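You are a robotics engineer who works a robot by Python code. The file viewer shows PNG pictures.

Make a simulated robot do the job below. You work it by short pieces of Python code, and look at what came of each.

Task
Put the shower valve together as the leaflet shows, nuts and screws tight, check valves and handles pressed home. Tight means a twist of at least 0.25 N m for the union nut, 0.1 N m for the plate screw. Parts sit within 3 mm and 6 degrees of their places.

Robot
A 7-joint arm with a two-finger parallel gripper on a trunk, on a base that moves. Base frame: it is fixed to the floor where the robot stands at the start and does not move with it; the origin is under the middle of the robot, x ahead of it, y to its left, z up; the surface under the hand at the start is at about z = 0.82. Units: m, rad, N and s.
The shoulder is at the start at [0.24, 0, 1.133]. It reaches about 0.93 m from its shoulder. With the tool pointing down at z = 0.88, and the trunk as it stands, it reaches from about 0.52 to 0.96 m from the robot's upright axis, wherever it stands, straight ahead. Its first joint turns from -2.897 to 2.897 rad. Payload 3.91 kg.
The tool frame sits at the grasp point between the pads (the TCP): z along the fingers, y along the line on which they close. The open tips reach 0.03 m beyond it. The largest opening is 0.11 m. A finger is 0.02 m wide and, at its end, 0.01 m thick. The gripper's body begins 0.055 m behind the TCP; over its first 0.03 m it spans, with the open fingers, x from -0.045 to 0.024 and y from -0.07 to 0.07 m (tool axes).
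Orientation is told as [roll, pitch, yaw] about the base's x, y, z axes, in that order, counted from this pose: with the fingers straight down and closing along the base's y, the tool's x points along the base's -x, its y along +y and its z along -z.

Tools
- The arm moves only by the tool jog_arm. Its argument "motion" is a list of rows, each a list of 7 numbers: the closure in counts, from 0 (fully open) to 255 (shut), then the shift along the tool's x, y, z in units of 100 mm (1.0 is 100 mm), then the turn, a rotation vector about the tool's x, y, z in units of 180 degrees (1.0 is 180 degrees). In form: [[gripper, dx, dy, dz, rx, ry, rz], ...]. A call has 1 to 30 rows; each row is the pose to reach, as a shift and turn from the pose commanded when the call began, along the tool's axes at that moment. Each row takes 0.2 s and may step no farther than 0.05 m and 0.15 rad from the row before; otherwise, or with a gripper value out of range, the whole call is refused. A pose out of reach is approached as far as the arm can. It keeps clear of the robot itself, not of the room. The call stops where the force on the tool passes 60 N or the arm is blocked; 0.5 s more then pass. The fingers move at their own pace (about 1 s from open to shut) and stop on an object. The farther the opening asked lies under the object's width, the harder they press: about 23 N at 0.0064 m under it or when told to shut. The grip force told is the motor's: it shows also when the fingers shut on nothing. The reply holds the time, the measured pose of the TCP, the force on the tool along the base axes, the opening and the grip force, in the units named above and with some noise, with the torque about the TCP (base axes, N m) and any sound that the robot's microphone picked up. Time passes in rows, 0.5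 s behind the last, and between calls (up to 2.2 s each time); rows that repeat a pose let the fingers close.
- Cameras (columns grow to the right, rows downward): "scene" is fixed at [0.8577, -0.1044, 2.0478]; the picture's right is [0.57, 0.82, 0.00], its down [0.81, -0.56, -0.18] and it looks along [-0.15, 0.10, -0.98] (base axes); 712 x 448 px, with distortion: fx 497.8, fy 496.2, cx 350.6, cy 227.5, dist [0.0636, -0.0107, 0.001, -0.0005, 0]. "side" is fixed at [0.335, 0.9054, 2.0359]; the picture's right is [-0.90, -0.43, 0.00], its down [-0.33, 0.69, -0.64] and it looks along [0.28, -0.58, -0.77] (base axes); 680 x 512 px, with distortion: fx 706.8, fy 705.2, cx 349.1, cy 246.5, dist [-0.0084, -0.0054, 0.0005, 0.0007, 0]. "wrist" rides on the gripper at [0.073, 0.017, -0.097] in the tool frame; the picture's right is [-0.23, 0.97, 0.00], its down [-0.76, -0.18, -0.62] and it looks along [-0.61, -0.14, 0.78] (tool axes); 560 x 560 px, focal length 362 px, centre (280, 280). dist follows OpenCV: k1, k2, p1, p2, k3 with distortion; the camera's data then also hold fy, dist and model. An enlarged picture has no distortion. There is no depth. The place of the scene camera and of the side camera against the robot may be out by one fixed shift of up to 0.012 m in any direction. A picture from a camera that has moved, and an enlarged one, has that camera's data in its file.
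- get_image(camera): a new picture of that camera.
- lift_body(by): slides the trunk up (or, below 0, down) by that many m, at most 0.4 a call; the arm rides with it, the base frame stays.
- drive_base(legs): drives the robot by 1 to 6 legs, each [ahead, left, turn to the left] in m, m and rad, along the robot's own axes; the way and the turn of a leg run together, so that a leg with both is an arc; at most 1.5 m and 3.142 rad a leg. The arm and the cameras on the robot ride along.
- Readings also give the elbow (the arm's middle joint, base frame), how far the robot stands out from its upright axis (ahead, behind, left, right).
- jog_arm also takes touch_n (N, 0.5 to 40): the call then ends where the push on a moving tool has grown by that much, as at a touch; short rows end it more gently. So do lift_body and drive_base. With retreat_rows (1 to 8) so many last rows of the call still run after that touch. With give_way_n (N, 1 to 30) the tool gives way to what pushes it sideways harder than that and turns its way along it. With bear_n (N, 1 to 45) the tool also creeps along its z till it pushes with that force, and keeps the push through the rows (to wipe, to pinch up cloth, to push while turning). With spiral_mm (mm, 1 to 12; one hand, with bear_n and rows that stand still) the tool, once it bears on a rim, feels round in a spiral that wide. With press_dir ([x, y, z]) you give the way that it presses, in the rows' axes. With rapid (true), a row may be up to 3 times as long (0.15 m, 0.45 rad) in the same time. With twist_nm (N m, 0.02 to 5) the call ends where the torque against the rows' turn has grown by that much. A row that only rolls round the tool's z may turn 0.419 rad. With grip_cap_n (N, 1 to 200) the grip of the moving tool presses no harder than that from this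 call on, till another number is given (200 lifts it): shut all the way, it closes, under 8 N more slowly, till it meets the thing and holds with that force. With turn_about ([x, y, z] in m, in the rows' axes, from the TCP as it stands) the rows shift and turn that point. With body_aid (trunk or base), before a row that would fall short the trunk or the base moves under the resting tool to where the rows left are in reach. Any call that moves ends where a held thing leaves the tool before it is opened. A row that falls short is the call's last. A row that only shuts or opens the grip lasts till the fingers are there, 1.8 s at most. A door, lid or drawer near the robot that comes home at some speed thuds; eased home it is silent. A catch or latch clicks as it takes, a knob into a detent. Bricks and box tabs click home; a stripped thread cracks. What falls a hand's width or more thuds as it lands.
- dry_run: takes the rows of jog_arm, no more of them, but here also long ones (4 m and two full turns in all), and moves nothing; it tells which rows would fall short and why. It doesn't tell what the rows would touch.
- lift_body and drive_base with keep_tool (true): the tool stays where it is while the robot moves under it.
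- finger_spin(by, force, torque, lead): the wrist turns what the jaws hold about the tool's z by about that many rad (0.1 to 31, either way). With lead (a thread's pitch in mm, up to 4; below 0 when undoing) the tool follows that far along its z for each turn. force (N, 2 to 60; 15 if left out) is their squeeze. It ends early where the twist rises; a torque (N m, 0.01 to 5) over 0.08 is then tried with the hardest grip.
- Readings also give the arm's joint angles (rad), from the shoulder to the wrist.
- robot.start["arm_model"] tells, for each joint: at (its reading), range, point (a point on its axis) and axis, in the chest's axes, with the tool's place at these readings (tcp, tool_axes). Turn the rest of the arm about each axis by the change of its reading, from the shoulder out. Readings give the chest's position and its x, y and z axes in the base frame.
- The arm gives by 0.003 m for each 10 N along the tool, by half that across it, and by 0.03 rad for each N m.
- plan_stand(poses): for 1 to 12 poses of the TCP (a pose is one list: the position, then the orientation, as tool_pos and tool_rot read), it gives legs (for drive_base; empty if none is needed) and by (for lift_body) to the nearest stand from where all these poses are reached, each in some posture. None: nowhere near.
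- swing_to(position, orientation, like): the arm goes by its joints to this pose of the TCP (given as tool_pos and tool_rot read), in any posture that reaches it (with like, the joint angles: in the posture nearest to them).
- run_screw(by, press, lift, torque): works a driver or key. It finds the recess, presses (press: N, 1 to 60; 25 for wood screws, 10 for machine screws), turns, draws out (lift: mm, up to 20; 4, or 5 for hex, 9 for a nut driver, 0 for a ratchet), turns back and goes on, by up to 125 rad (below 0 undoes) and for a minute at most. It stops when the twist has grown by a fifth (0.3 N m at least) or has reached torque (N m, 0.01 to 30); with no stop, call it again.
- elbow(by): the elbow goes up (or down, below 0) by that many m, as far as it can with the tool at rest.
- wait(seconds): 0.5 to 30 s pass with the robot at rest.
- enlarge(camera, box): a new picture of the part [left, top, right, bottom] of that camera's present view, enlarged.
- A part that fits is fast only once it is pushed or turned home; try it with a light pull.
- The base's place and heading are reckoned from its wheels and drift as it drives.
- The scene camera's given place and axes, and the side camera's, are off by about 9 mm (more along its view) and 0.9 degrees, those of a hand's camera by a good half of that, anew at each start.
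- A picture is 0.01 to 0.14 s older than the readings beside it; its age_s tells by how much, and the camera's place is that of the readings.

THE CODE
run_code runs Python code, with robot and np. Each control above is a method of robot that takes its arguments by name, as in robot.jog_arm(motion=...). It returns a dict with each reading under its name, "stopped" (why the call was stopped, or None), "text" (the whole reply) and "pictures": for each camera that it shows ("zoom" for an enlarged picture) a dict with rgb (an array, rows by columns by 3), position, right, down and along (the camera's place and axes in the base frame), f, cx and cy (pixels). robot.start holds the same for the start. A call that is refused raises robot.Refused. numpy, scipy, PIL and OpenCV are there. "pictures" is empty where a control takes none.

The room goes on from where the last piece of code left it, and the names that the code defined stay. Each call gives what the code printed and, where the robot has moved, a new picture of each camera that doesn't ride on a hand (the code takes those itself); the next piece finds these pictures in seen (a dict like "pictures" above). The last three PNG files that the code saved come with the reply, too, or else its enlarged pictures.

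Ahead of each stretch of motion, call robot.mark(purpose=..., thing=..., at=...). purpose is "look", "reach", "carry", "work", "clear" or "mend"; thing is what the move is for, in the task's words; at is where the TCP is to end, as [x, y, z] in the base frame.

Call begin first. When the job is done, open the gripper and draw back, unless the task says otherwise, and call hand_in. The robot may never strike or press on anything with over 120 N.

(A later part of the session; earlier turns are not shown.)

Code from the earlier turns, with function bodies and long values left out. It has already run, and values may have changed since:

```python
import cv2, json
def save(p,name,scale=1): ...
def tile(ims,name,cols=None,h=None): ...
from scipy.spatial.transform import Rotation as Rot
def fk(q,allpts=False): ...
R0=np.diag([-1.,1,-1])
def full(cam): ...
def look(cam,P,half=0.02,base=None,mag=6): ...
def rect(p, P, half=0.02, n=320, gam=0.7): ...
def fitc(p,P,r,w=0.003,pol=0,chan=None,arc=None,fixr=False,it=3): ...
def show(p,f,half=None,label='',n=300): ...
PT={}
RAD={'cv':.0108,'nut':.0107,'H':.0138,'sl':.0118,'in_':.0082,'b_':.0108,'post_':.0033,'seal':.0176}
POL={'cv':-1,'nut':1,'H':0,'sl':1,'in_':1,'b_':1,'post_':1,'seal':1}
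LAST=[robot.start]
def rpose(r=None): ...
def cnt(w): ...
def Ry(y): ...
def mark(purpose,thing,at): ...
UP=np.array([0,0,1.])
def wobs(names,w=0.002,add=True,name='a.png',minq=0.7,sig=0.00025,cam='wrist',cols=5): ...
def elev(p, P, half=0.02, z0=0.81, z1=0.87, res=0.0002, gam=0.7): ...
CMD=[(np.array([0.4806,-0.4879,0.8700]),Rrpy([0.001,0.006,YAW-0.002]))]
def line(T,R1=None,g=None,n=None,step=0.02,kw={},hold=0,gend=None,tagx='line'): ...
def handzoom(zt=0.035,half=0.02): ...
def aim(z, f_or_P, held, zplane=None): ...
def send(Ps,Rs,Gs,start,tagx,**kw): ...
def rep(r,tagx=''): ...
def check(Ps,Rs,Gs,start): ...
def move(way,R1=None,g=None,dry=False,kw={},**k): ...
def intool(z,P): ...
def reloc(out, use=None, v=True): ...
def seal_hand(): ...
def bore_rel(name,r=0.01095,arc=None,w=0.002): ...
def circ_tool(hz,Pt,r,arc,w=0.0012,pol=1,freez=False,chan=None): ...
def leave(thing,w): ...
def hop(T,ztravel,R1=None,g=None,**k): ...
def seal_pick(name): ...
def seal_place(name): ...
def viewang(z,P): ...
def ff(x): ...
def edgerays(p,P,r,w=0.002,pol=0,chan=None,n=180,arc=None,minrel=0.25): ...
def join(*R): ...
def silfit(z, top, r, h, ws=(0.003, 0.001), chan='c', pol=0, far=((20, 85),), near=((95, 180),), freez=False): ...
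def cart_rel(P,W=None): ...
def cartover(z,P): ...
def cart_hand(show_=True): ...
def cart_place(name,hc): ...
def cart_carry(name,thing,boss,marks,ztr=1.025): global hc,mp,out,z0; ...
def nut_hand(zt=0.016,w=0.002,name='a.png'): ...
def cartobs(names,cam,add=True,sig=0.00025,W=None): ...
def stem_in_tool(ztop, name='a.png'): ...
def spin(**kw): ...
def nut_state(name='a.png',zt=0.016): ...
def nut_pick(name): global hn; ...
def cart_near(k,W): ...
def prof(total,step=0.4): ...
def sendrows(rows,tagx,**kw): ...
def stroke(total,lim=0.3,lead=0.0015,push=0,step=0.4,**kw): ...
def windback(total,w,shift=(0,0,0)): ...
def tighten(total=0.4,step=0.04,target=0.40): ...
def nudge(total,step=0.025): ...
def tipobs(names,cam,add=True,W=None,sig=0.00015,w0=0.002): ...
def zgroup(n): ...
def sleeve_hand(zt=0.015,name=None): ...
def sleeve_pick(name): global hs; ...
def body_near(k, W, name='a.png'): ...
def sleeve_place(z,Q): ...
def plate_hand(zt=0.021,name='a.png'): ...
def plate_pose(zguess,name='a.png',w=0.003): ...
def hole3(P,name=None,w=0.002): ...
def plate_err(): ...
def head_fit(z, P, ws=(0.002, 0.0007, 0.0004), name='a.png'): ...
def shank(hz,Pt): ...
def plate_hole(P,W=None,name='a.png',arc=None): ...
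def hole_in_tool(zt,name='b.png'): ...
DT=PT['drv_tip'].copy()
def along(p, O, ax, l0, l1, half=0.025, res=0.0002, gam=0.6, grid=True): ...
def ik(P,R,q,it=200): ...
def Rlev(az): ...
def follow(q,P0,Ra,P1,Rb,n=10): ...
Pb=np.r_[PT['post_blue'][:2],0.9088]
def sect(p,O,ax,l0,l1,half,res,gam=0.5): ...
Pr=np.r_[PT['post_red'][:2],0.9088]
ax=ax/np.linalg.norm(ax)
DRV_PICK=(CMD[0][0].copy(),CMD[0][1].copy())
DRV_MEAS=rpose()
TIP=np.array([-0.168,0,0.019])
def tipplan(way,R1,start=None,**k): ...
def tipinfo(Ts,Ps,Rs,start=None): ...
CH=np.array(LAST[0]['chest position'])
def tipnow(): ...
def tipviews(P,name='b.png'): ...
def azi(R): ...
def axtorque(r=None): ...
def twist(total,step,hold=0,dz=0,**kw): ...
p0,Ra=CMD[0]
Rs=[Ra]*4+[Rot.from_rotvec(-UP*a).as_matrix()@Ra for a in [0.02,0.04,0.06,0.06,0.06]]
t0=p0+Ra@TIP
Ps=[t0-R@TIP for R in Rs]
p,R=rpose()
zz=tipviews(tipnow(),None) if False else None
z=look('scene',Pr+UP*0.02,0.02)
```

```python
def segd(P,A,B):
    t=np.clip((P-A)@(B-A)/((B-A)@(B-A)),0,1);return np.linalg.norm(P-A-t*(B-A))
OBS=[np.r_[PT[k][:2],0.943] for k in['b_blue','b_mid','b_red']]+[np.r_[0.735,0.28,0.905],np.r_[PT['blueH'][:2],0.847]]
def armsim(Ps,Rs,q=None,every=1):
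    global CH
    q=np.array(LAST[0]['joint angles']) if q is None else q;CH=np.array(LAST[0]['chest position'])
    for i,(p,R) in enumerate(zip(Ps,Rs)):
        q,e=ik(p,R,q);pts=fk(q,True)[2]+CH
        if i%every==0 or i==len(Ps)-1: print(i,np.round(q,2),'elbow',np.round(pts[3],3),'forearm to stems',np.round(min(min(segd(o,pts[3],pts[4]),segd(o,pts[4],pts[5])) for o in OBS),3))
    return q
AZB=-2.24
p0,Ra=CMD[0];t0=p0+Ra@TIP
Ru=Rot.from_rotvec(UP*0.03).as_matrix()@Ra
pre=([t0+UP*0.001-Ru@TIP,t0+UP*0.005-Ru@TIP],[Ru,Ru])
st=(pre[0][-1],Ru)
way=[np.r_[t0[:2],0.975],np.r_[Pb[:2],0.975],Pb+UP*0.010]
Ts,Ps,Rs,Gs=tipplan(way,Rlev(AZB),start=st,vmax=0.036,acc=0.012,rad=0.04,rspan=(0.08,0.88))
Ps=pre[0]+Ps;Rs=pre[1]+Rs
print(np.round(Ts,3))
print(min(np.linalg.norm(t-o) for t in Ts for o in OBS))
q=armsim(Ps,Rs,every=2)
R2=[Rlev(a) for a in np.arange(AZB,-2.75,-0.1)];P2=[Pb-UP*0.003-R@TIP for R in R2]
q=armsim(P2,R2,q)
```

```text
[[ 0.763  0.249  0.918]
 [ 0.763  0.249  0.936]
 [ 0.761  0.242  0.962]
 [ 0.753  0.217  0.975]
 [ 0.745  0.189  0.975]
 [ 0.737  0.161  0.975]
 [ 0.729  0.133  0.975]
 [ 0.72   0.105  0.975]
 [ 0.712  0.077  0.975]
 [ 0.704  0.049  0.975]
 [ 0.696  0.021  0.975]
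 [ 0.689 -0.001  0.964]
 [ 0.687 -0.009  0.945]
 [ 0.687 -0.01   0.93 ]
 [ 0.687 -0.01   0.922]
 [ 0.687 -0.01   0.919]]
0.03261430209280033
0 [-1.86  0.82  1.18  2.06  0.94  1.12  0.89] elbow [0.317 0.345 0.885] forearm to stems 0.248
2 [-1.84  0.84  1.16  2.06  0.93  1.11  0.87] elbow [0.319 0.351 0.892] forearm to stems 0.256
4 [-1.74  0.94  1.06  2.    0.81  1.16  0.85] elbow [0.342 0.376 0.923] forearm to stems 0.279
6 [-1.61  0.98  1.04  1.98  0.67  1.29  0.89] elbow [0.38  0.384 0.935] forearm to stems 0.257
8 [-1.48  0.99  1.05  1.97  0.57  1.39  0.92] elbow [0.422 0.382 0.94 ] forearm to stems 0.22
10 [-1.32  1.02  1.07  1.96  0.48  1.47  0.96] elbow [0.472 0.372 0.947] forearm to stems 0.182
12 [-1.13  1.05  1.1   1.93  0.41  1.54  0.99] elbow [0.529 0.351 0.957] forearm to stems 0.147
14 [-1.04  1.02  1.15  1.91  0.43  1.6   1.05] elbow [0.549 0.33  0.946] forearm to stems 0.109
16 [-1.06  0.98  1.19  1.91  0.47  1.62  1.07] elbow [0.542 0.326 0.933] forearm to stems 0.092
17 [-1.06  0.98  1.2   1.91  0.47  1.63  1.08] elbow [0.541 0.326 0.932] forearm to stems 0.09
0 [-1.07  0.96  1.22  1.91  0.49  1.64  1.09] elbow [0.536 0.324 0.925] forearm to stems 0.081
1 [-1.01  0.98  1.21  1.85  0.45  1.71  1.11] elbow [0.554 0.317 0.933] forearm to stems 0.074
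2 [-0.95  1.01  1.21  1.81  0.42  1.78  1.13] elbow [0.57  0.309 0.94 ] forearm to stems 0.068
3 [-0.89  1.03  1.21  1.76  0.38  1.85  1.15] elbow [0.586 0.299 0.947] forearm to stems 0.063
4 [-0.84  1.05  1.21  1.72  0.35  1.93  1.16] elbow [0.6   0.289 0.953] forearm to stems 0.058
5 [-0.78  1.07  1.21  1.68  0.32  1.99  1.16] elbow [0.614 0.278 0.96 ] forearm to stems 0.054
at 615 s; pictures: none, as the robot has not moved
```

```python
def ikel(P,R,q,ez):
    q=q.copy()
    def f(q):
        p,Rt,pts=fk(q,True);return np.r_[p+CH-P,0.3*Rot.from_matrix(Rt@R.T).as_rotvec(),pts[3][2]+CH[2]-ez]
    for _ in range(300):
        e=f(q)
        if np.linalg.norm(e)<1e-4: break
        J=np.array([(f(q+np.eye(7)[i]*1e-5)-e)/1e-5 for i in range(7)]).T
        dq=-J.T@np.linalg.solve(J@J.T+1e-5*np.eye(7),e);q+=dq*min(1,0.05/np.abs(dq).max())
    return q
for ez in [1.0,1.05]:
    q=ikel(Ps[3],Rs[3],np.array(LAST[0]['joint angles']),ez);print(ez,np.round(q,2))
    q=armsim(Ps[3:],Rs[3:],q,every=5);q=armsim(P2,R2,q,every=2)
```

```text
1.0 [-1.95  1.21  1.4   2.06  0.52  0.86  1.16]
0 [-1.95  1.21  1.4   2.06  0.52  0.86  1.16] elbow [0.27  0.403 1.   ] forearm to stems 0.269
5 [-1.6   1.26  1.3   1.97  0.31  1.27  1.19] elbow [0.387 0.421 1.02 ] forearm to stems 0.244
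10 [-1.13  1.28  1.33  1.91  0.22  1.52  1.26] elbow [0.541 0.375 1.027] forearm to stems 0.161
14 [-1.14  1.22  1.41  1.91  0.29  1.53  1.31] elbow [0.538 0.369 1.005] forearm to stems 0.122
0 [-1.14  1.21  1.43  1.91  0.31  1.54  1.33] elbow [0.535 0.368 0.998] forearm to stems 0.111
2 [-1.02  1.23  1.42  1.81  0.27  1.7   1.35] elbow [0.572 0.346 1.007] forearm to stems 0.105
4 [-0.9   1.26  1.42  1.72  0.24  1.86  1.37] elbow [0.605 0.321 1.015] forearm to stems 0.1
5 [-0.84  1.27  1.42  1.68  0.22  1.94  1.38] elbow [0.619 0.308 1.019] forearm to stems 0.097
1.05 [-1.97  1.36  1.5   2.06  0.29  0.8   1.35]
0 [-1.97  1.36  1.5   2.06  0.29  0.8   1.35] elbow [0.259 0.414 1.05 ] forearm to stems 0.269
5 [-1.63  1.41  1.41  1.97  0.16  1.23  1.35] elbow [0.375 0.432 1.068] forearm to stems 0.249
10 [-1.16  1.41  1.43  1.91  0.12  1.49  1.39] elbow [0.537 0.387 1.07 ] forearm to stems 0.177
14 [-1.15  1.36  1.51  1.91  0.19  1.5   1.45] elbow [0.538 0.382 1.048] forearm to stems 0.136
0 [-1.15  1.34  1.53  1.91  0.21  1.5   1.46] elbow [0.537 0.381 1.042] forearm to stems 0.125
2 [-1.03  1.36  1.53  1.81  0.19  1.68  1.48] elbow [0.575 0.358 1.047] forearm to stems 0.123
4 [-0.91  1.37  1.52  1.72  0.17  1.84  1.49] elbow [0.608 0.332 1.052] forearm to stems 0.121
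5 [-0.85  1.38  1.52  1.68  0.16  1.92  1.5 ] elbow [0.622 0.317 1.055] forearm to stems 0.12
at 615 s; pictures: none, as the robot has not moved
```

```python
mark('carry','screwdriver',Pb+UP*0.010-Rlev(AZB)@TIP)
Pl=pre[0]+[t0+UP*d-Ru@TIP for d in [0.013,0.024,0.03]]
r=send(Pl,[Ru]*5,[255]*5,CMD[0],'lift')
if r['stopped']: raise SystemExit
r=robot.elbow(by=0.15);rep(r,'elbow');print(r['elbow'],r['joint angles'])
p,R=rpose();print('tip',p+R@TIP,tipnow());CMD[0]=(p,R)
t1=tipnow()
way=[np.r_[t1[:2],0.975],np.r_[Pb[:2],0.975],Pb+UP*0.010]
Ts,Ps,Rs,Gs=tipplan(way,Rlev(AZB),vmax=0.036,acc=0.012,rad=0.03,rspan=(0.03,0.88))
print(min(np.linalg.norm(t-o) for t in Ts for o in OBS),np.linalg.norm(np.diff(Ps,axis=0),axis=1).max())
check(Ps,Rs,Gs,CMD[0])
r=send(Ps,Rs,Gs,CMD[0],'carry');print(r['joint angles'],r['elbow'])
p,R=rpose();print('tip meas',p+R@TIP,'cmd',tipnow(),azi(R))
zz=tipviews(tipnow())
tile([elev(zz[c],Pb,0.02,0.895,0.965,0.0001,0.6) for c in zz]+[rect(zz['scene'],Pb,0.014,700,0.6)],'c.png',3)
```

```text
lift t 616.6 pos [0.7498 0.2656 1.1009] rpy [ 2.852  1.564 -1.174] F [0.0, -0.6, -0.8] T [0.01, -0.01, 0.01] w 0.0324 fg 23.4
elbow t 618.1 pos [0.7504 0.2649 1.1014] rpy [ 2.765  1.563 -1.257] F [-0.2, 0.3, -1.8] T [0.02, 0.03, -0.01] w 0.0324 fg 22.8
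[0.2591, 0.4124, 1.0502] [-1.969, 1.367, 1.506, 2.054, 0.283, 0.822, 1.37]
tip [0.7629 0.249  0.9336] [0.7626 0.2487 0.9356]
0.03205158752235236 0.028705173158521308
carry t 621.8 pos [0.6975 0.0048 1.085 ] rpy [1.403 1.569 2.304] F [-0.5, -0.4, -1.4] T [0.0, -0.03, 0.0] w 0.0324 fg 23.1
[-1.159, 1.354, 1.511, 1.918, 0.195, 1.501, 1.44] [0.5359, 0.383, 1.0482]
tip meas [ 0.6855 -0.0098  0.917 ] cmd [ 0.6866 -0.0097  0.9188] -2.2408310228643957
at 622 s; pictures: scene, side, b.png, c.png
```

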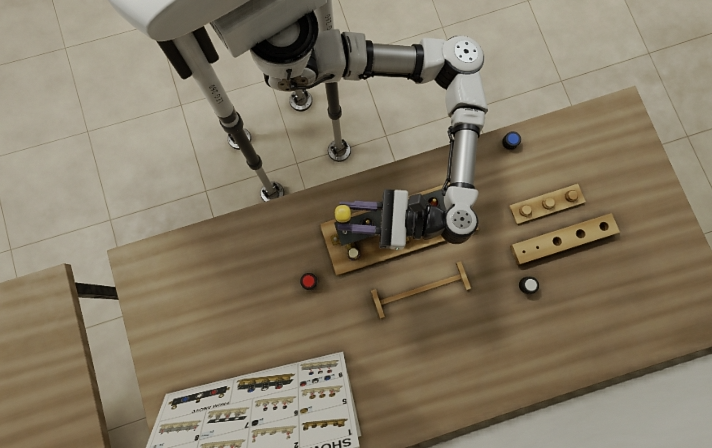

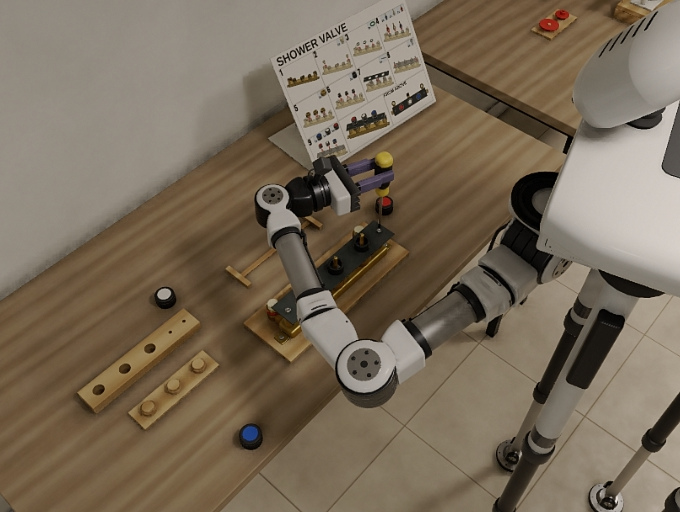

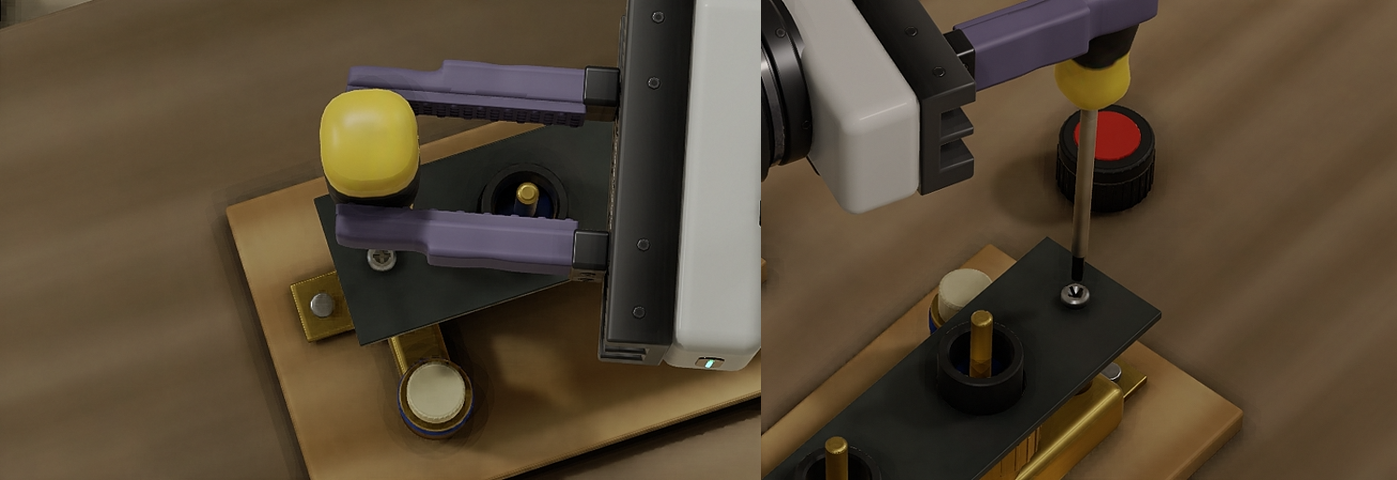

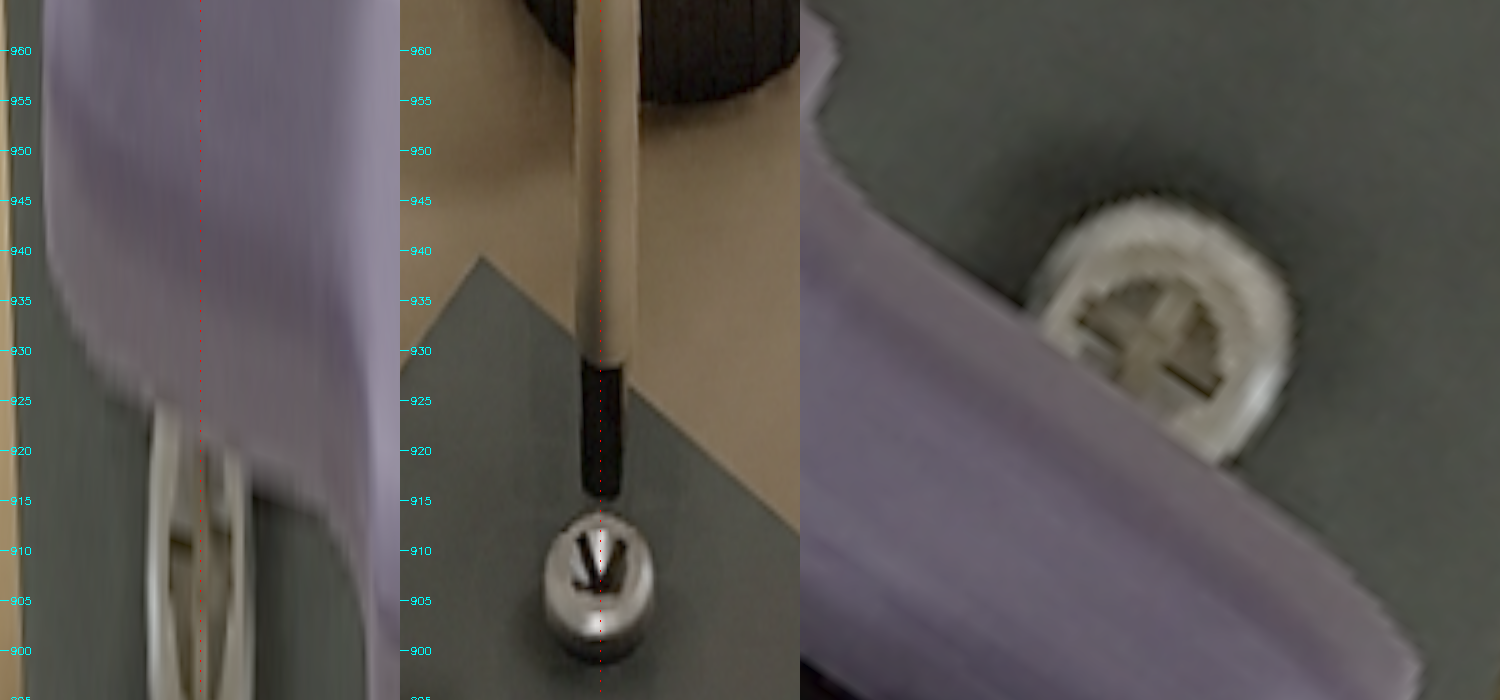

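```python
T=CMD[0][0]+[0.0005,-0.0005,0]
mark('work','plate screw',T-UP*0.012)
Ps=[T-UP*d for d in [0.003,0.0055,0.007,0.0085,0.01,0.011,0.012,0.013,0.014,0.015,0.016,0.017]]
r=send(Ps,[CMD[0][1]]*len(Ps),[255]*len(Ps),CMD[0],'down',touch_n=4)
p,R=rpose();print('tip meas',p+R@TIP,'cmd',tipnow())
zz=tipviews(tipnow())
tile([elev(zz['side'],Pb,0.02,0.895,0.965,0.0001,0.6),rect(zz['scene'],Pb,0.014,700,0.6)],'c.png',2)
```

```text
down t 624.3 pos [0.6994 0.0061 1.0738] rpy [0.856 1.571 1.756] F [0.3, -0.5, -0.2] T [-0.05, -0.04, 0.03] w 0.0324 fg 22.8
    ["stopped in row 10: the force on the tool changed by as much as was asked; the commanded pose now lies on the row's line, as far along as the tool got"]
tip meas [ 0.6876 -0.0087  0.9058] cmd [ 0.6871 -0.0102  0.9058]
at 624 s; pictures: scene, side, b.png, c.png
```

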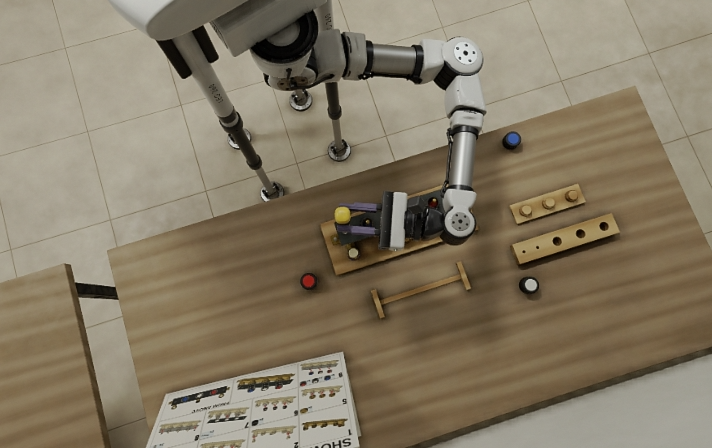

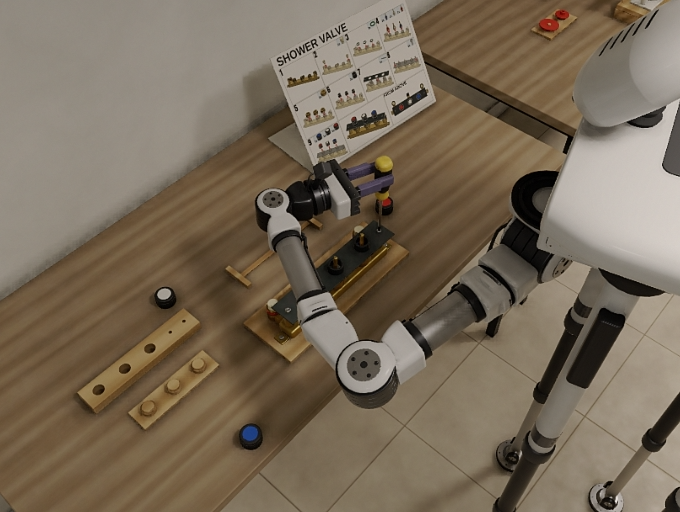

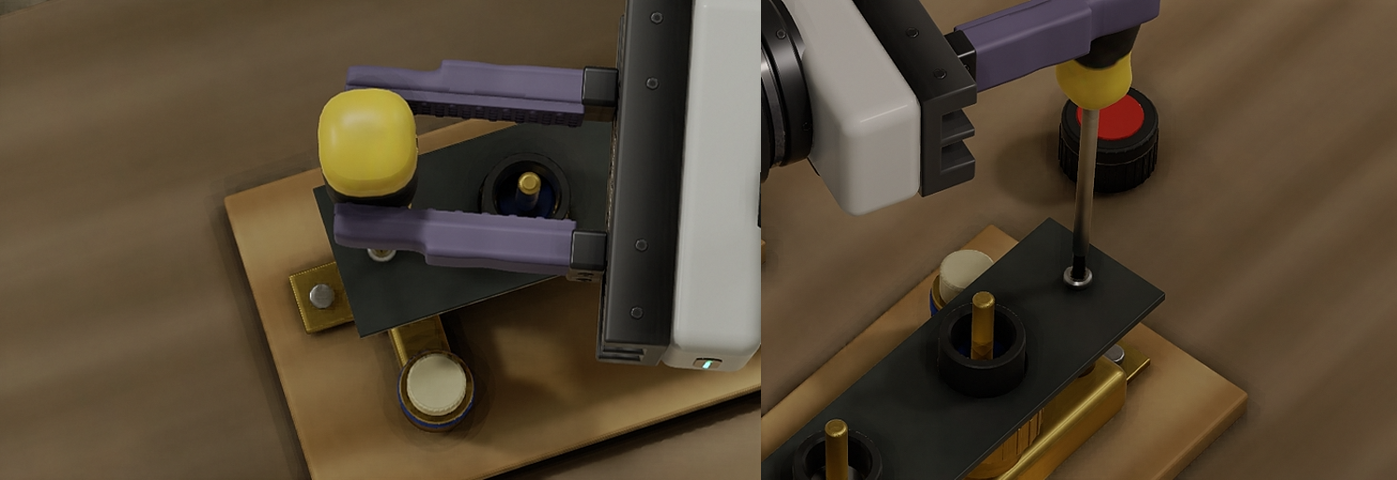

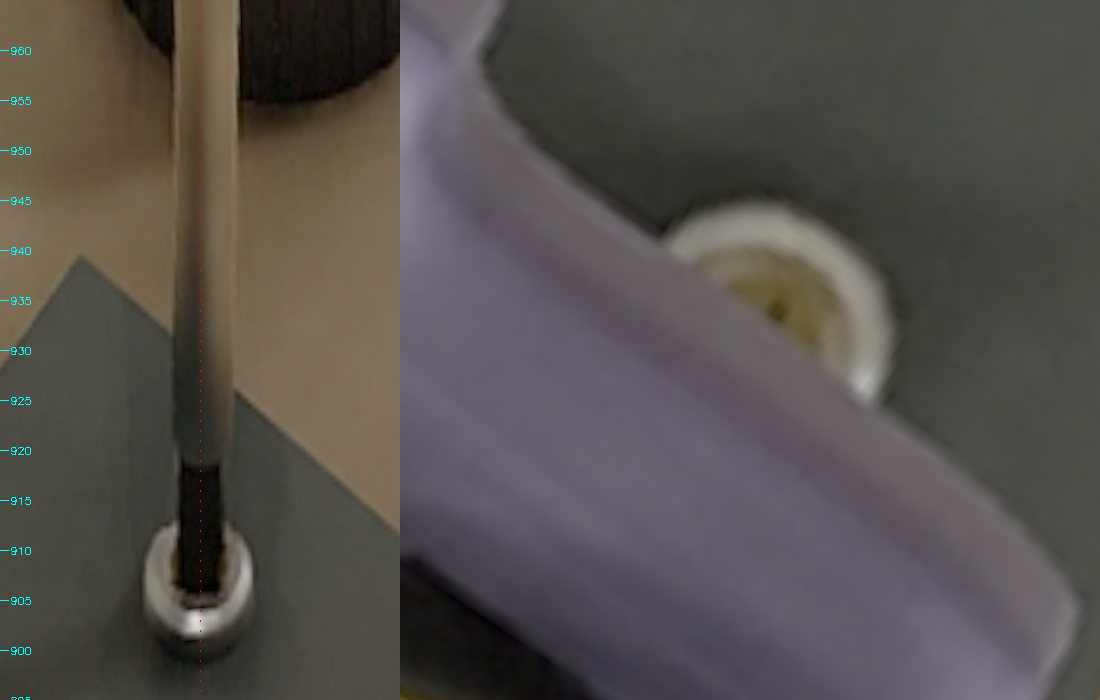

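```python
p0,Ra=CMD[0];t0=p0+Ra@TIP
A=[0,0.01]+list(np.arange(0.035,0.341,0.0305))+[0.34]
Rs=[Rot.from_rotvec(-UP*a).as_matrix()@Ra for a in A];Ps=[t0-R@TIP for R in Rs]
check(Ps,Rs,[255]*len(Ps),CMD[0])
a0=azi(rpose()[1])
r=send(Ps,Rs,[255]*len(Ps),CMD[0],'twist',bear_n=9,press_dir=[-1,0,0],twist_nm=0.3)
p,R=rpose();print('  az',round(azi(R),3),'turned',round(a0-azi(R),3),'tip',np.round(p+R@TIP,4),'twist',round(axtorque(),3),r['joint angles'])
zz=tipviews(tipnow())
tile([elev(zz['side'],Pb,0.02,0.895,0.965,0.000125,0.6),full('wrist')['rgb'],rect(look('scene',Pr,0.01),Pr,0.008,560,0.8)],'c.png',3)
```

```text
twist t 629.1 pos [0.7027 0.0013 1.0747] rpy [ 3.064  1.568 -2.609] F [0.1, 0.6, -0.1] T [0.01, 0.04, 0.02] w 0.0324 fg 22.4
    ['stopped in row 13: the torque grew by the amount asked; the commanded pose is now the measured one']
  az -2.532 turned 0.291 tip [ 0.6867 -0.0098  0.9068] twist 0.028 [-0.979, 1.344, 1.513, 1.772, 0.19, 1.752, 1.468]
at 629 s; pictures: scene, side, b.png, c.png
```

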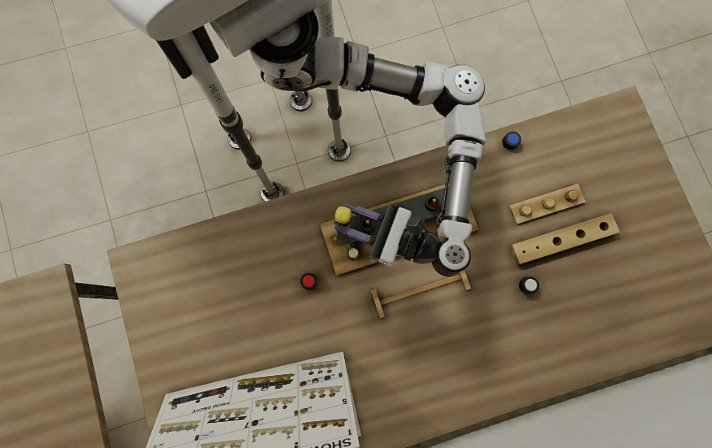

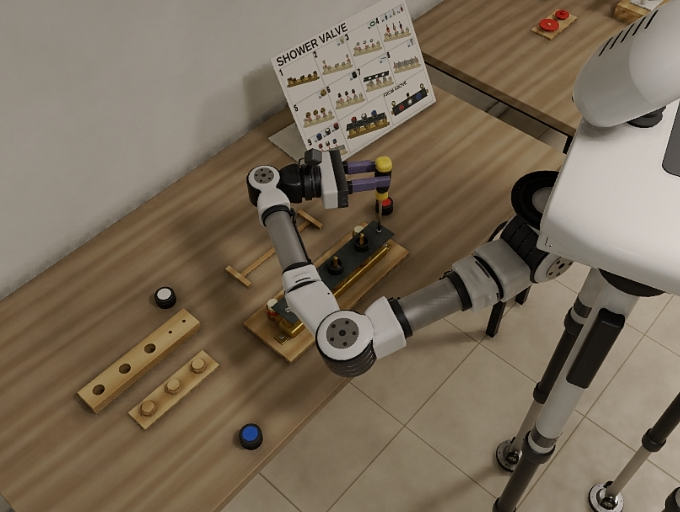

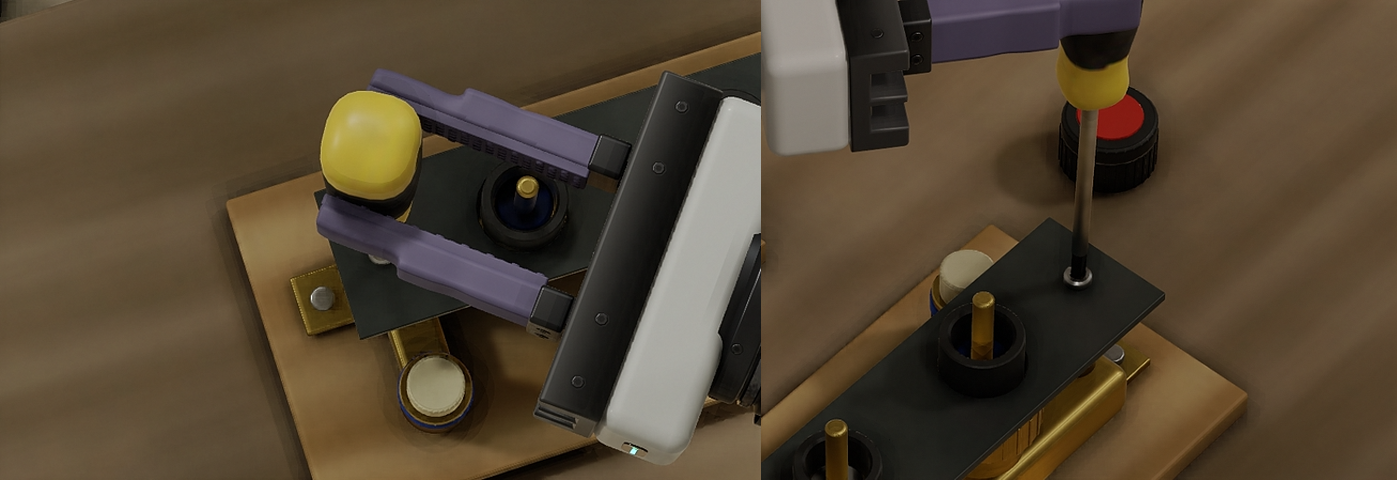

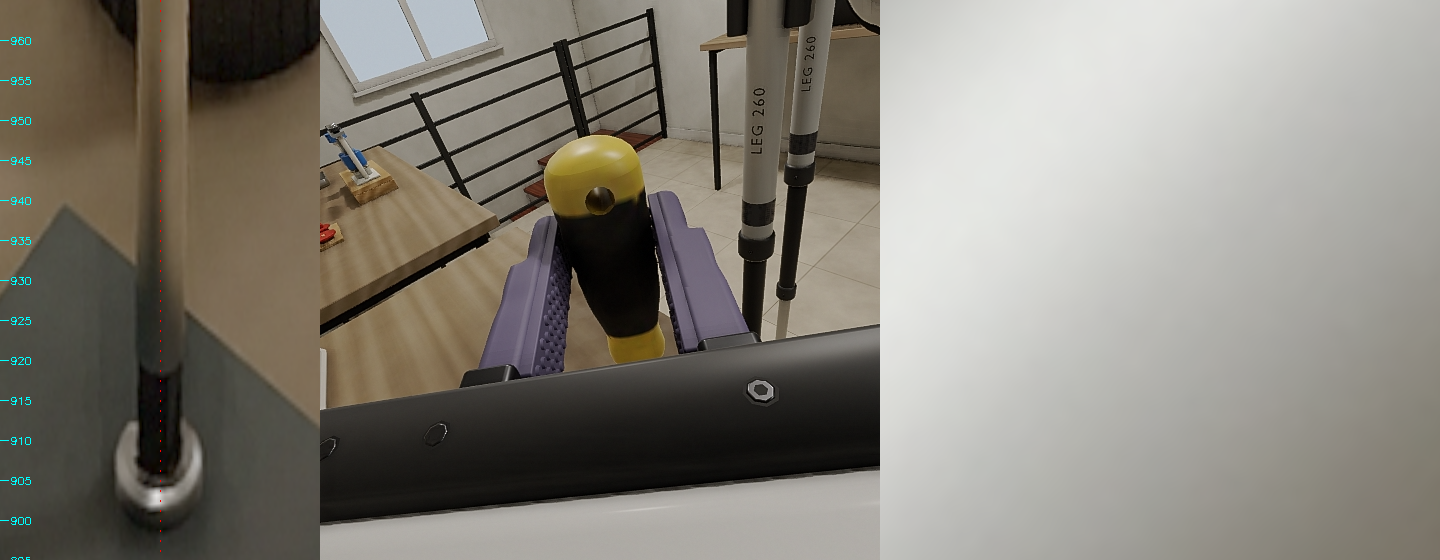

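```python
p0,Ra=CMD[0];t0=p0+Ra@TIP
A=[0,0,0.015,0.03,0.045,0.06,0.06]
Rs=[Rot.from_rotvec(-UP*a).as_matrix()@Ra for a in A];Ps=[t0-R@TIP for R in Rs]
r=send(Ps,Rs,[255]*len(Ps),CMD[0],'nudge',bear_n=9,press_dir=[-1,0,0])
p,R=rpose();print('  az',round(azi(R),3),'tip',np.round(p+R@TIP,4),'twist',round(axtorque(),3),r['joint angles'])
```

```text
nudge t 630.8 pos [0.7024 0.0003 1.074 ] rpy [-2.991  1.564 -2.428] F [0.9, -0.2, 10.5] T [0.05, -0.01, 0.28] w 0.0324 fg 22.9
  az -2.579 tip [ 0.6854 -0.0106  0.9062] twist 0.268 [-0.948, 1.344, 1.51, 1.747, 0.187, 1.794, 1.47]
at 631 s; pictures: scene, side
```

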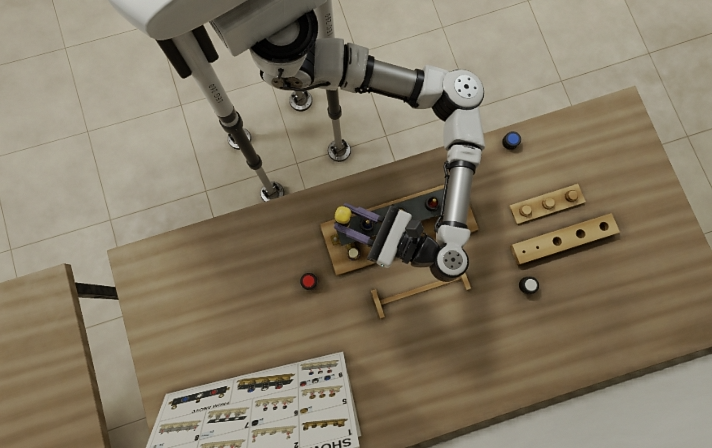

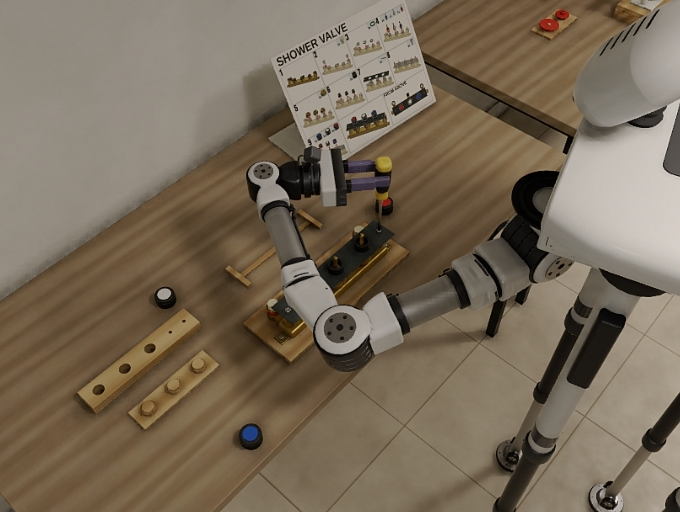

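```python
p0,Ra=CMD[0];t0=p0+Ra@TIP
Ru=Rot.from_rotvec(UP*0.03).as_matrix()@Ra
pre=([t0+UP*0.001-Ru@TIP,t0+UP*0.005-Ru@TIP],[Ru,Ru])
st=(pre[0][-1],Ru)
Tend=DRV_PICK[0]+DRV_PICK[1]@TIP
way=[np.r_[t0[:2],0.975],Tend+[-0.01,0.005,0.10],Tend+UP*0.005]
Ts,Ps,Rs,Gs=tipplan(way,DRV_PICK[1],start=st,vmax=0.036,acc=0.012,rad=0.05,rspan=(0.12,0.88))
Ps=pre[0]+Ps;Rs=pre[1]+Rs
tipinfo([t0,t0]+list(Ts),Ps,Rs)
q=armsim(Ps,Rs,every=2)
check(Ps,Rs,[255]*len(Ps),CMD[0]);print('ok')
```

```text
22 rows; max step 0.0483
[ 0.685 -0.011  0.906] [0.702 0.001 1.075] wrist [0.872 0.115 1.074]
[ 0.685 -0.011  0.906] [0.702 0.001 1.079] wrist [0.872 0.115 1.078]
[ 0.685 -0.011  0.92 ] [0.702 0.001 1.088] wrist [0.872 0.115 1.086]
[ 0.687 -0.01   0.939] [0.703 0.001 1.107] wrist [0.873 0.116 1.106]
[ 0.701 -0.006  0.964] [0.718 0.006 1.132] wrist [0.888 0.12  1.13 ]
[0.731 0.003 0.969] [0.738 0.    1.138] wrist [0.901 0.122 1.157]
[0.762 0.012 0.965] [ 0.757 -0.008  1.133] wrist [0.912 0.12  1.176]
[0.792 0.022 0.961] [ 0.778 -0.017  1.125] wrist [0.921 0.114 1.192]
[0.823 0.031 0.957] [ 0.8   -0.026  1.115] wrist [0.931 0.105 1.205]
[0.854 0.04  0.953] [ 0.824 -0.034  1.102] wrist [0.94  0.093 1.214]
[0.884 0.049 0.949] [ 0.85  -0.042  1.088] wrist [0.95  0.079 1.22 ]
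[0.915 0.058 0.945] [ 0.877 -0.048  1.071] wrist [0.961 0.062 1.221]
[0.945 0.068 0.941] [ 0.906 -0.054  1.052] wrist [0.973 0.045 1.219]
[0.976 0.077 0.937] [ 0.937 -0.058  1.032] wrist [0.987 0.026 1.212]
[1.007 0.086 0.933] [ 0.969 -0.06   1.011] wrist [1.002 0.007 1.202]
[1.037 0.095 0.927] [ 1.004 -0.06   0.987] wrist [ 1.02  -0.012  1.185]
[1.062 0.101 0.908] [ 1.034 -0.061  0.949] wrist [ 1.034 -0.034  1.152]
[1.072 0.102 0.882] [ 1.048 -0.063  0.912] wrist [ 1.04  -0.048  1.116]
[1.074 0.101 0.859] [ 1.05  -0.064  0.889] wrist [ 1.042 -0.049  1.094]
[1.076 0.1   0.843] [ 1.052 -0.065  0.873] wrist [ 1.044 -0.05   1.078]
[1.077 0.099 0.834] [ 1.053 -0.065  0.864] wrist [ 1.045 -0.05   1.068]
[1.077 0.099 0.83 ] [ 1.054 -0.065  0.861] wrist [ 1.045 -0.05   1.065]
0 [-0.96  1.34  1.51  1.76  0.19  1.77  1.47] elbow [0.593 0.343 1.044] forearm to stems 0.119
2 [-0.96  1.36  1.49  1.77  0.16  1.76  1.45] elbow [0.594 0.344 1.051] forearm to stems 0.129
4 [-0.93  1.42  1.42  1.71  0.09  1.79  1.4 ] elbow [0.605 0.339 1.076] forearm to stems 0.165
6 [-0.87  1.55  1.42  1.6   0.21  1.76  1.37] elbow [0.622 0.328 1.121] forearm to stems 0.209
8 [-0.81  1.66  1.45  1.5   0.37  1.69  1.35] elbow [0.636 0.31  1.158] forearm to stems 0.241
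10 [-0.72  1.75  1.53  1.41  0.53  1.62  1.33] elbow [0.653 0.282 1.188] forearm to stems 0.261
12 [-0.6   1.81  1.63  1.29  0.71  1.53  1.28] elbow [0.672 0.245 1.207] forearm to stems 0.271
14 [-0.45  1.83  1.77  1.12  0.88  1.45  1.24] elbow [0.693 0.195 1.211] forearm to stems 0.271
16 [-0.26  1.78  1.93  0.89  1.06  1.36  1.18] elbow [0.715 0.133 1.188] forearm to stems 0.245
18 [-0.18  1.7   2.    0.8   1.13  1.29  1.17] elbow [0.722 0.109 1.155] forearm to stems 0.211
20 [-0.16  1.65  2.01  0.76  1.14  1.27  1.19] elbow [0.724 0.101 1.138] forearm to stems 0.196
21 [-0.16  1.65  2.01  0.75  1.14  1.26  1.19] elbow [0.724 0.1   1.136] forearm to stems 0.194
ok
at 631 s; pictures: scene, side
```

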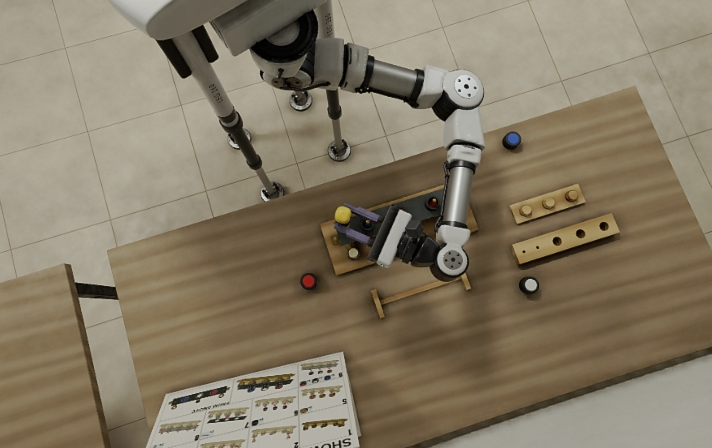

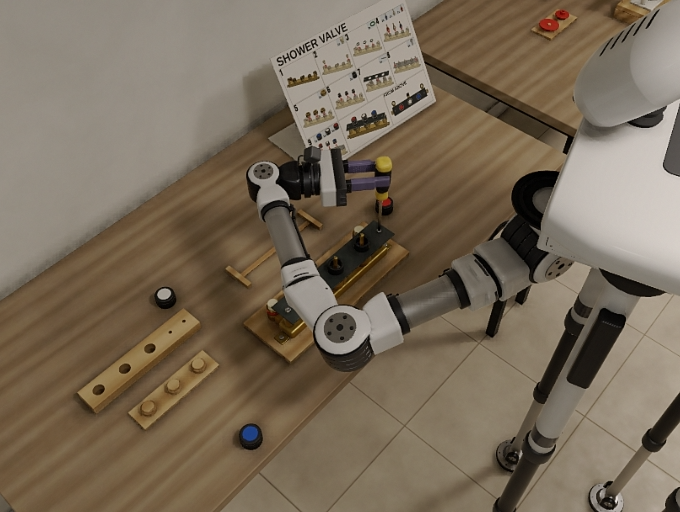

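```python
mark('carry','screwdriver',DRV_PICK[0])
r=send(Ps,Rs,[255]*len(Ps),CMD[0],'carry');print(r['joint angles'],r['elbow'])
if not r['stopped']:
    r=line(DRV_PICK[0]-UP*0.002,step=0.002,kw=dict(touch_n=3))
    print('vs pick',rpose()[0]-DRV_MEAS[0])
zd=look('side',DT-ax*0.1,0.13);zs=look('scene',DT-ax*0.05,0.08)
tile([along(zs,DT,ax,-0.215,0.01),along(zd,DT,ax,-0.215,0.01)],'b.png',1)
save(full('wrist'),'w.png')
```

```text
carry t 635.7 pos [ 1.055  -0.0689  0.8573] rpy [-0.053  0.068  1.418] F [-1.0, 0.0, -1.4] T [-0.05, 0.0, -0.01] w 0.0324 fg 23.3
[-0.164, 1.63, 1.974, 0.75, 1.185, 1.271, 1.196] [0.7262, 0.0997, 1.129]
line t 637.0 pos [ 1.0545 -0.0694  0.8571] rpy [-0.053  0.068  1.418] F [0.3, 0.4, 0.4] T [-0.03, 0.0, -0.01] w 0.0324 fg 22.9
    ["stopped in row 4: the force on the tool changed by as much as was asked; the commanded pose now lies on the row's line, as far along as the tool got"]
vs pick [ 0.002  -0.0027  0.0016]
at 637 s; pictures: scene, side, b.png, w.png
```

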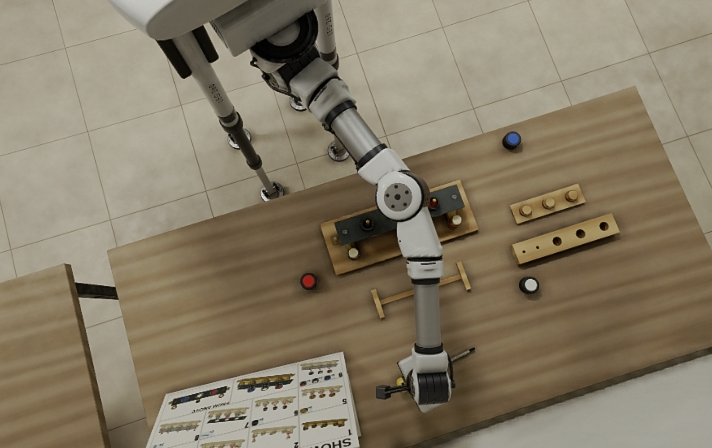

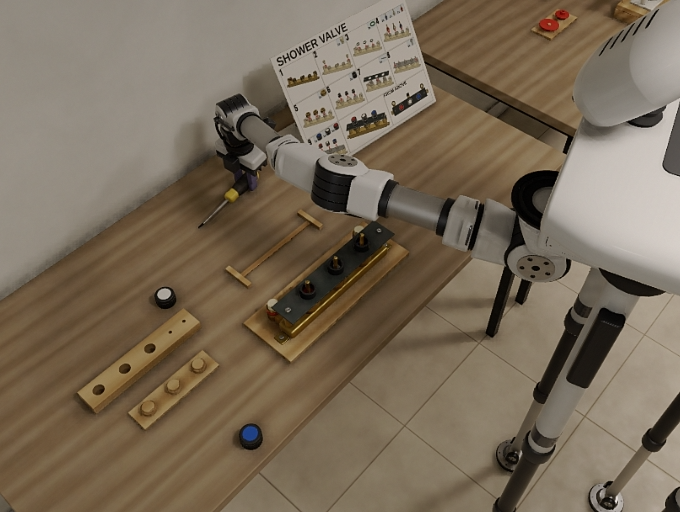

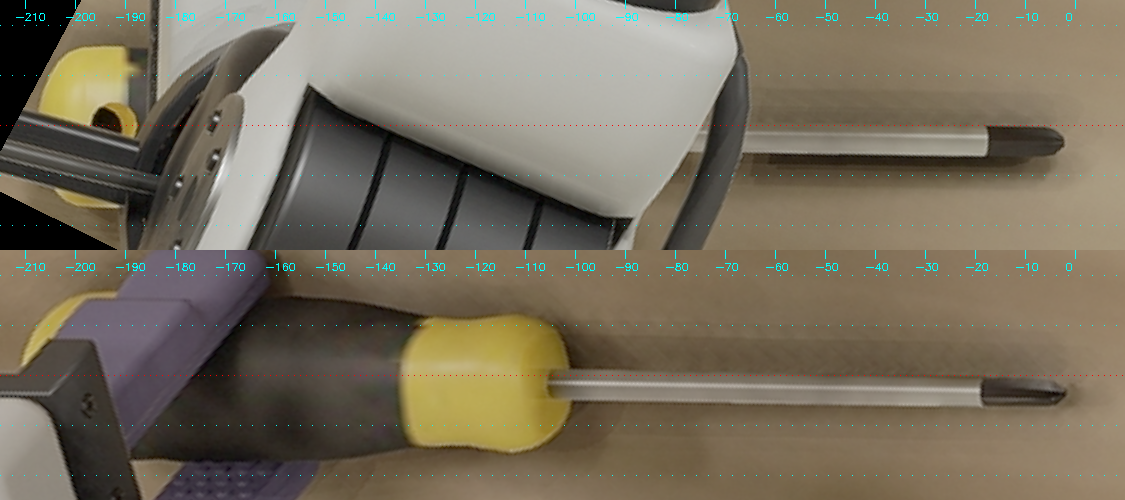

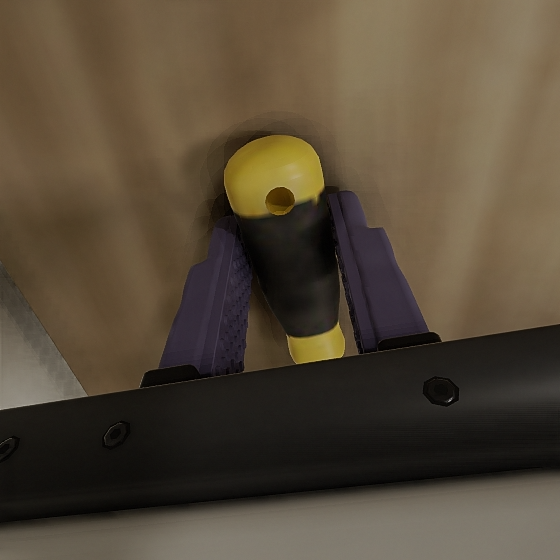

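```python
leave('screwdriver',0.052)
CMD[0]=rpose()
k='whiteH';print(PT[k],RAD[zgroup(k)])
Hp=np.r_[PT[k][:2],0.854]
p0,Ra=CMD[0]
way=[p0-0.085*Ra[:,2],Hp+UP*0.09,Hp+UP*0.055]
move(way+[Hp],Ry(0.3),cnt(0.058),dry=True,rad=0.04,rspan=(0.15,0.85),gspan=(0.2,0.7))
mark('reach','white handle',Hp)
move(way,Ry(0.3),cnt(0.058),rad=0.04,acc=0.014,rspan=(0.15,0.85),gspan=(0.2,0.7))
print(LAST[0]['joint angles'],LAST[0]['elbow'])
W,out=wobs([k],w=0.003,add=False);save(W,'w.png')
print(aim(*out[k],[0,0,0.007]))
zd=look('side',DT-ax*0.1,0.13);zs=look('scene',DT-ax*0.1,0.13)
tile([along(zs,DT,ax,-0.215,0.01),along(zd,DT,ax,-0.215,0.01)],'b.png',1)
```

```text
grip t 637.6 pos [ 1.0545 -0.0693  0.8571] rpy [-0.053  0.07   1.419] F [0.2, -0.4, 0.6] T [-0.01, 0.0, 0.01] w 0.0522 fg 0.2
    ['mean force: [0.05, -0.23, -0.02]']
[1.0322 0.2911 0.8473] 0.0138
15 rows ok
move t 641.3 pos [1.0297 0.2928 0.9091] rpy [ 0.001 -0.002  0.307] F [0.6, -0.5, 0.4] T [-0.01, -0.01, 0.03] w 0.0584 fg 0.1
[-0.651, 1.658, 1.859, 0.696, 1.295, 1.454, 2.815] [0.6712, 0.2663, 1.1429]
whiteH d mm [-0.02  0.27] dia 27.87 q 1.0
[ 0.001  -0.0009 -0.0549]
at 641 s; pictures: scene, side, a.png, w.png, b.png
```

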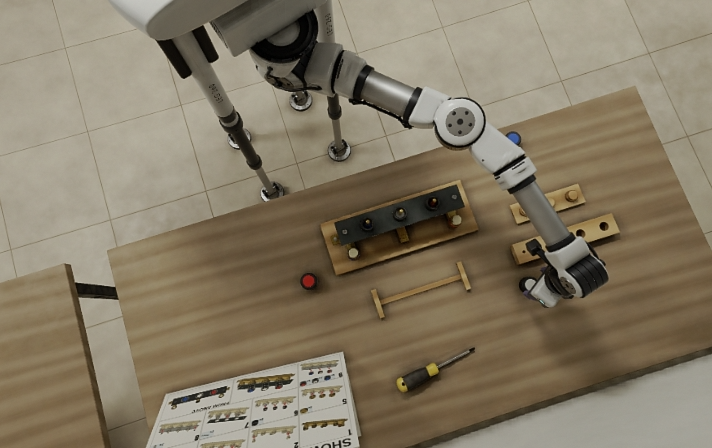

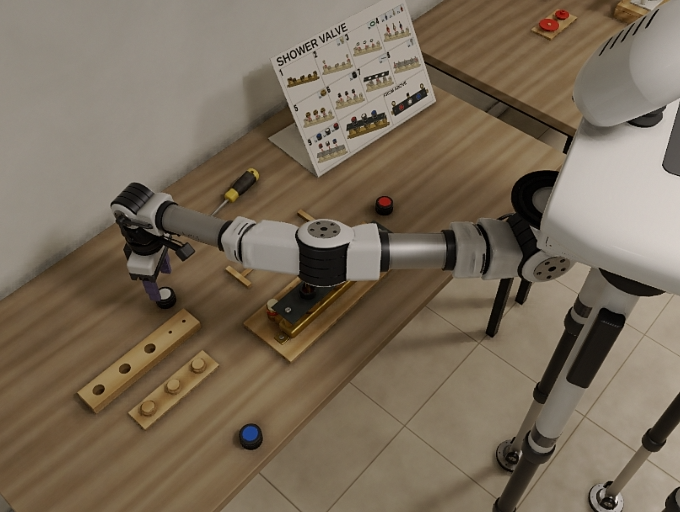

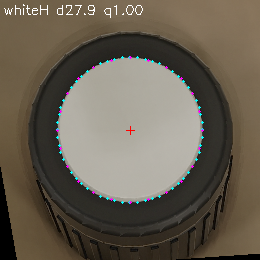

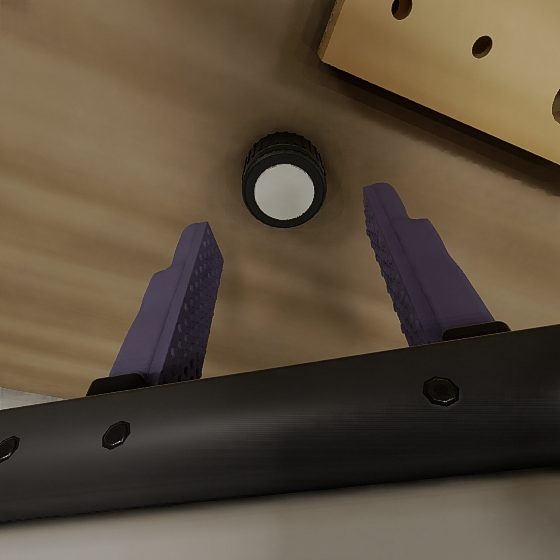

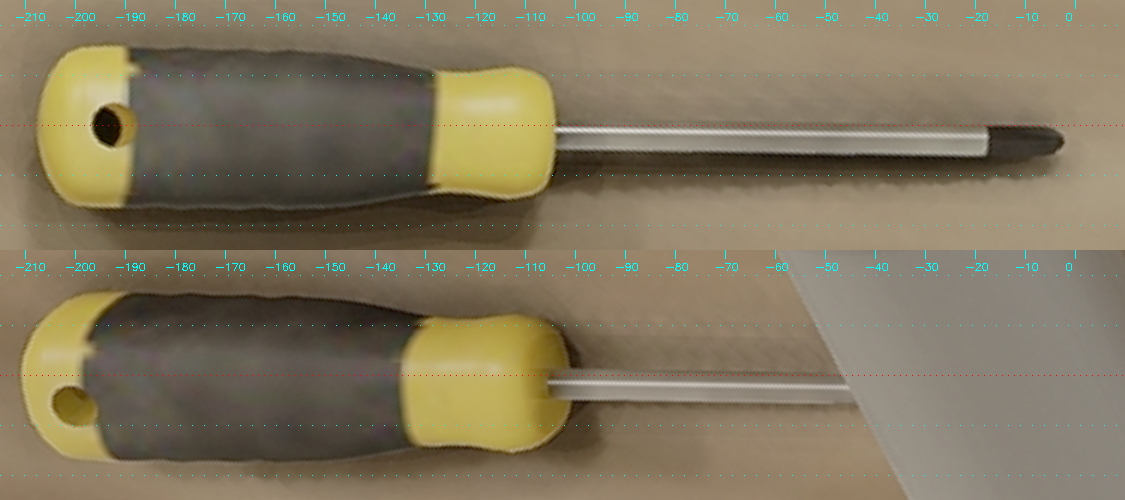

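```python
line(CMD[0][0]+aim(*out[k],[0,0,0.007]),step=0.014,gend=255)
def heldcap(k,zt=0.007,name='a.png'):
    z=handzoom(zt,0.03)
    P0=R0@np.array([0,0,zt]);g=zgroup(k)
    f=fitc(z,P0,RAD[g],w=0.003,pol=POL[g]);Pt=R0.T@f['P']
    print('cap in tool mm',np.round(Pt*1000,2),'dia',round(f['r']*2000,2),'q',round(f['q'],2))
    tile([show(z,f,None,k,360),cv2.resize(z['rgb'],(360,360))],name,2)
    return Pt,f
Pt,f=heldcap(k)
W,out=wobs([k],w=0.003,add=False,name='b.png');print(intool(out[k][0],out[k][1]['P']))
```

```text
line t 643.5 pos [1.0309 0.2908 0.8532] rpy [ 0.001 -0.002  0.307] F [1.1, 0.0, -0.3] T [-0.01, 0.01, 0.02] w 0.0391 fg 23.2
cap in tool mm [0.04 0.24 7.  ] dia 27.82 q 0.88
whiteH d mm [0.01 0.89] dia 27.72 q 0.88
[0.0003 0.0003 0.0066]
at 644 s; pictures: scene, side, a.png, b.png
```

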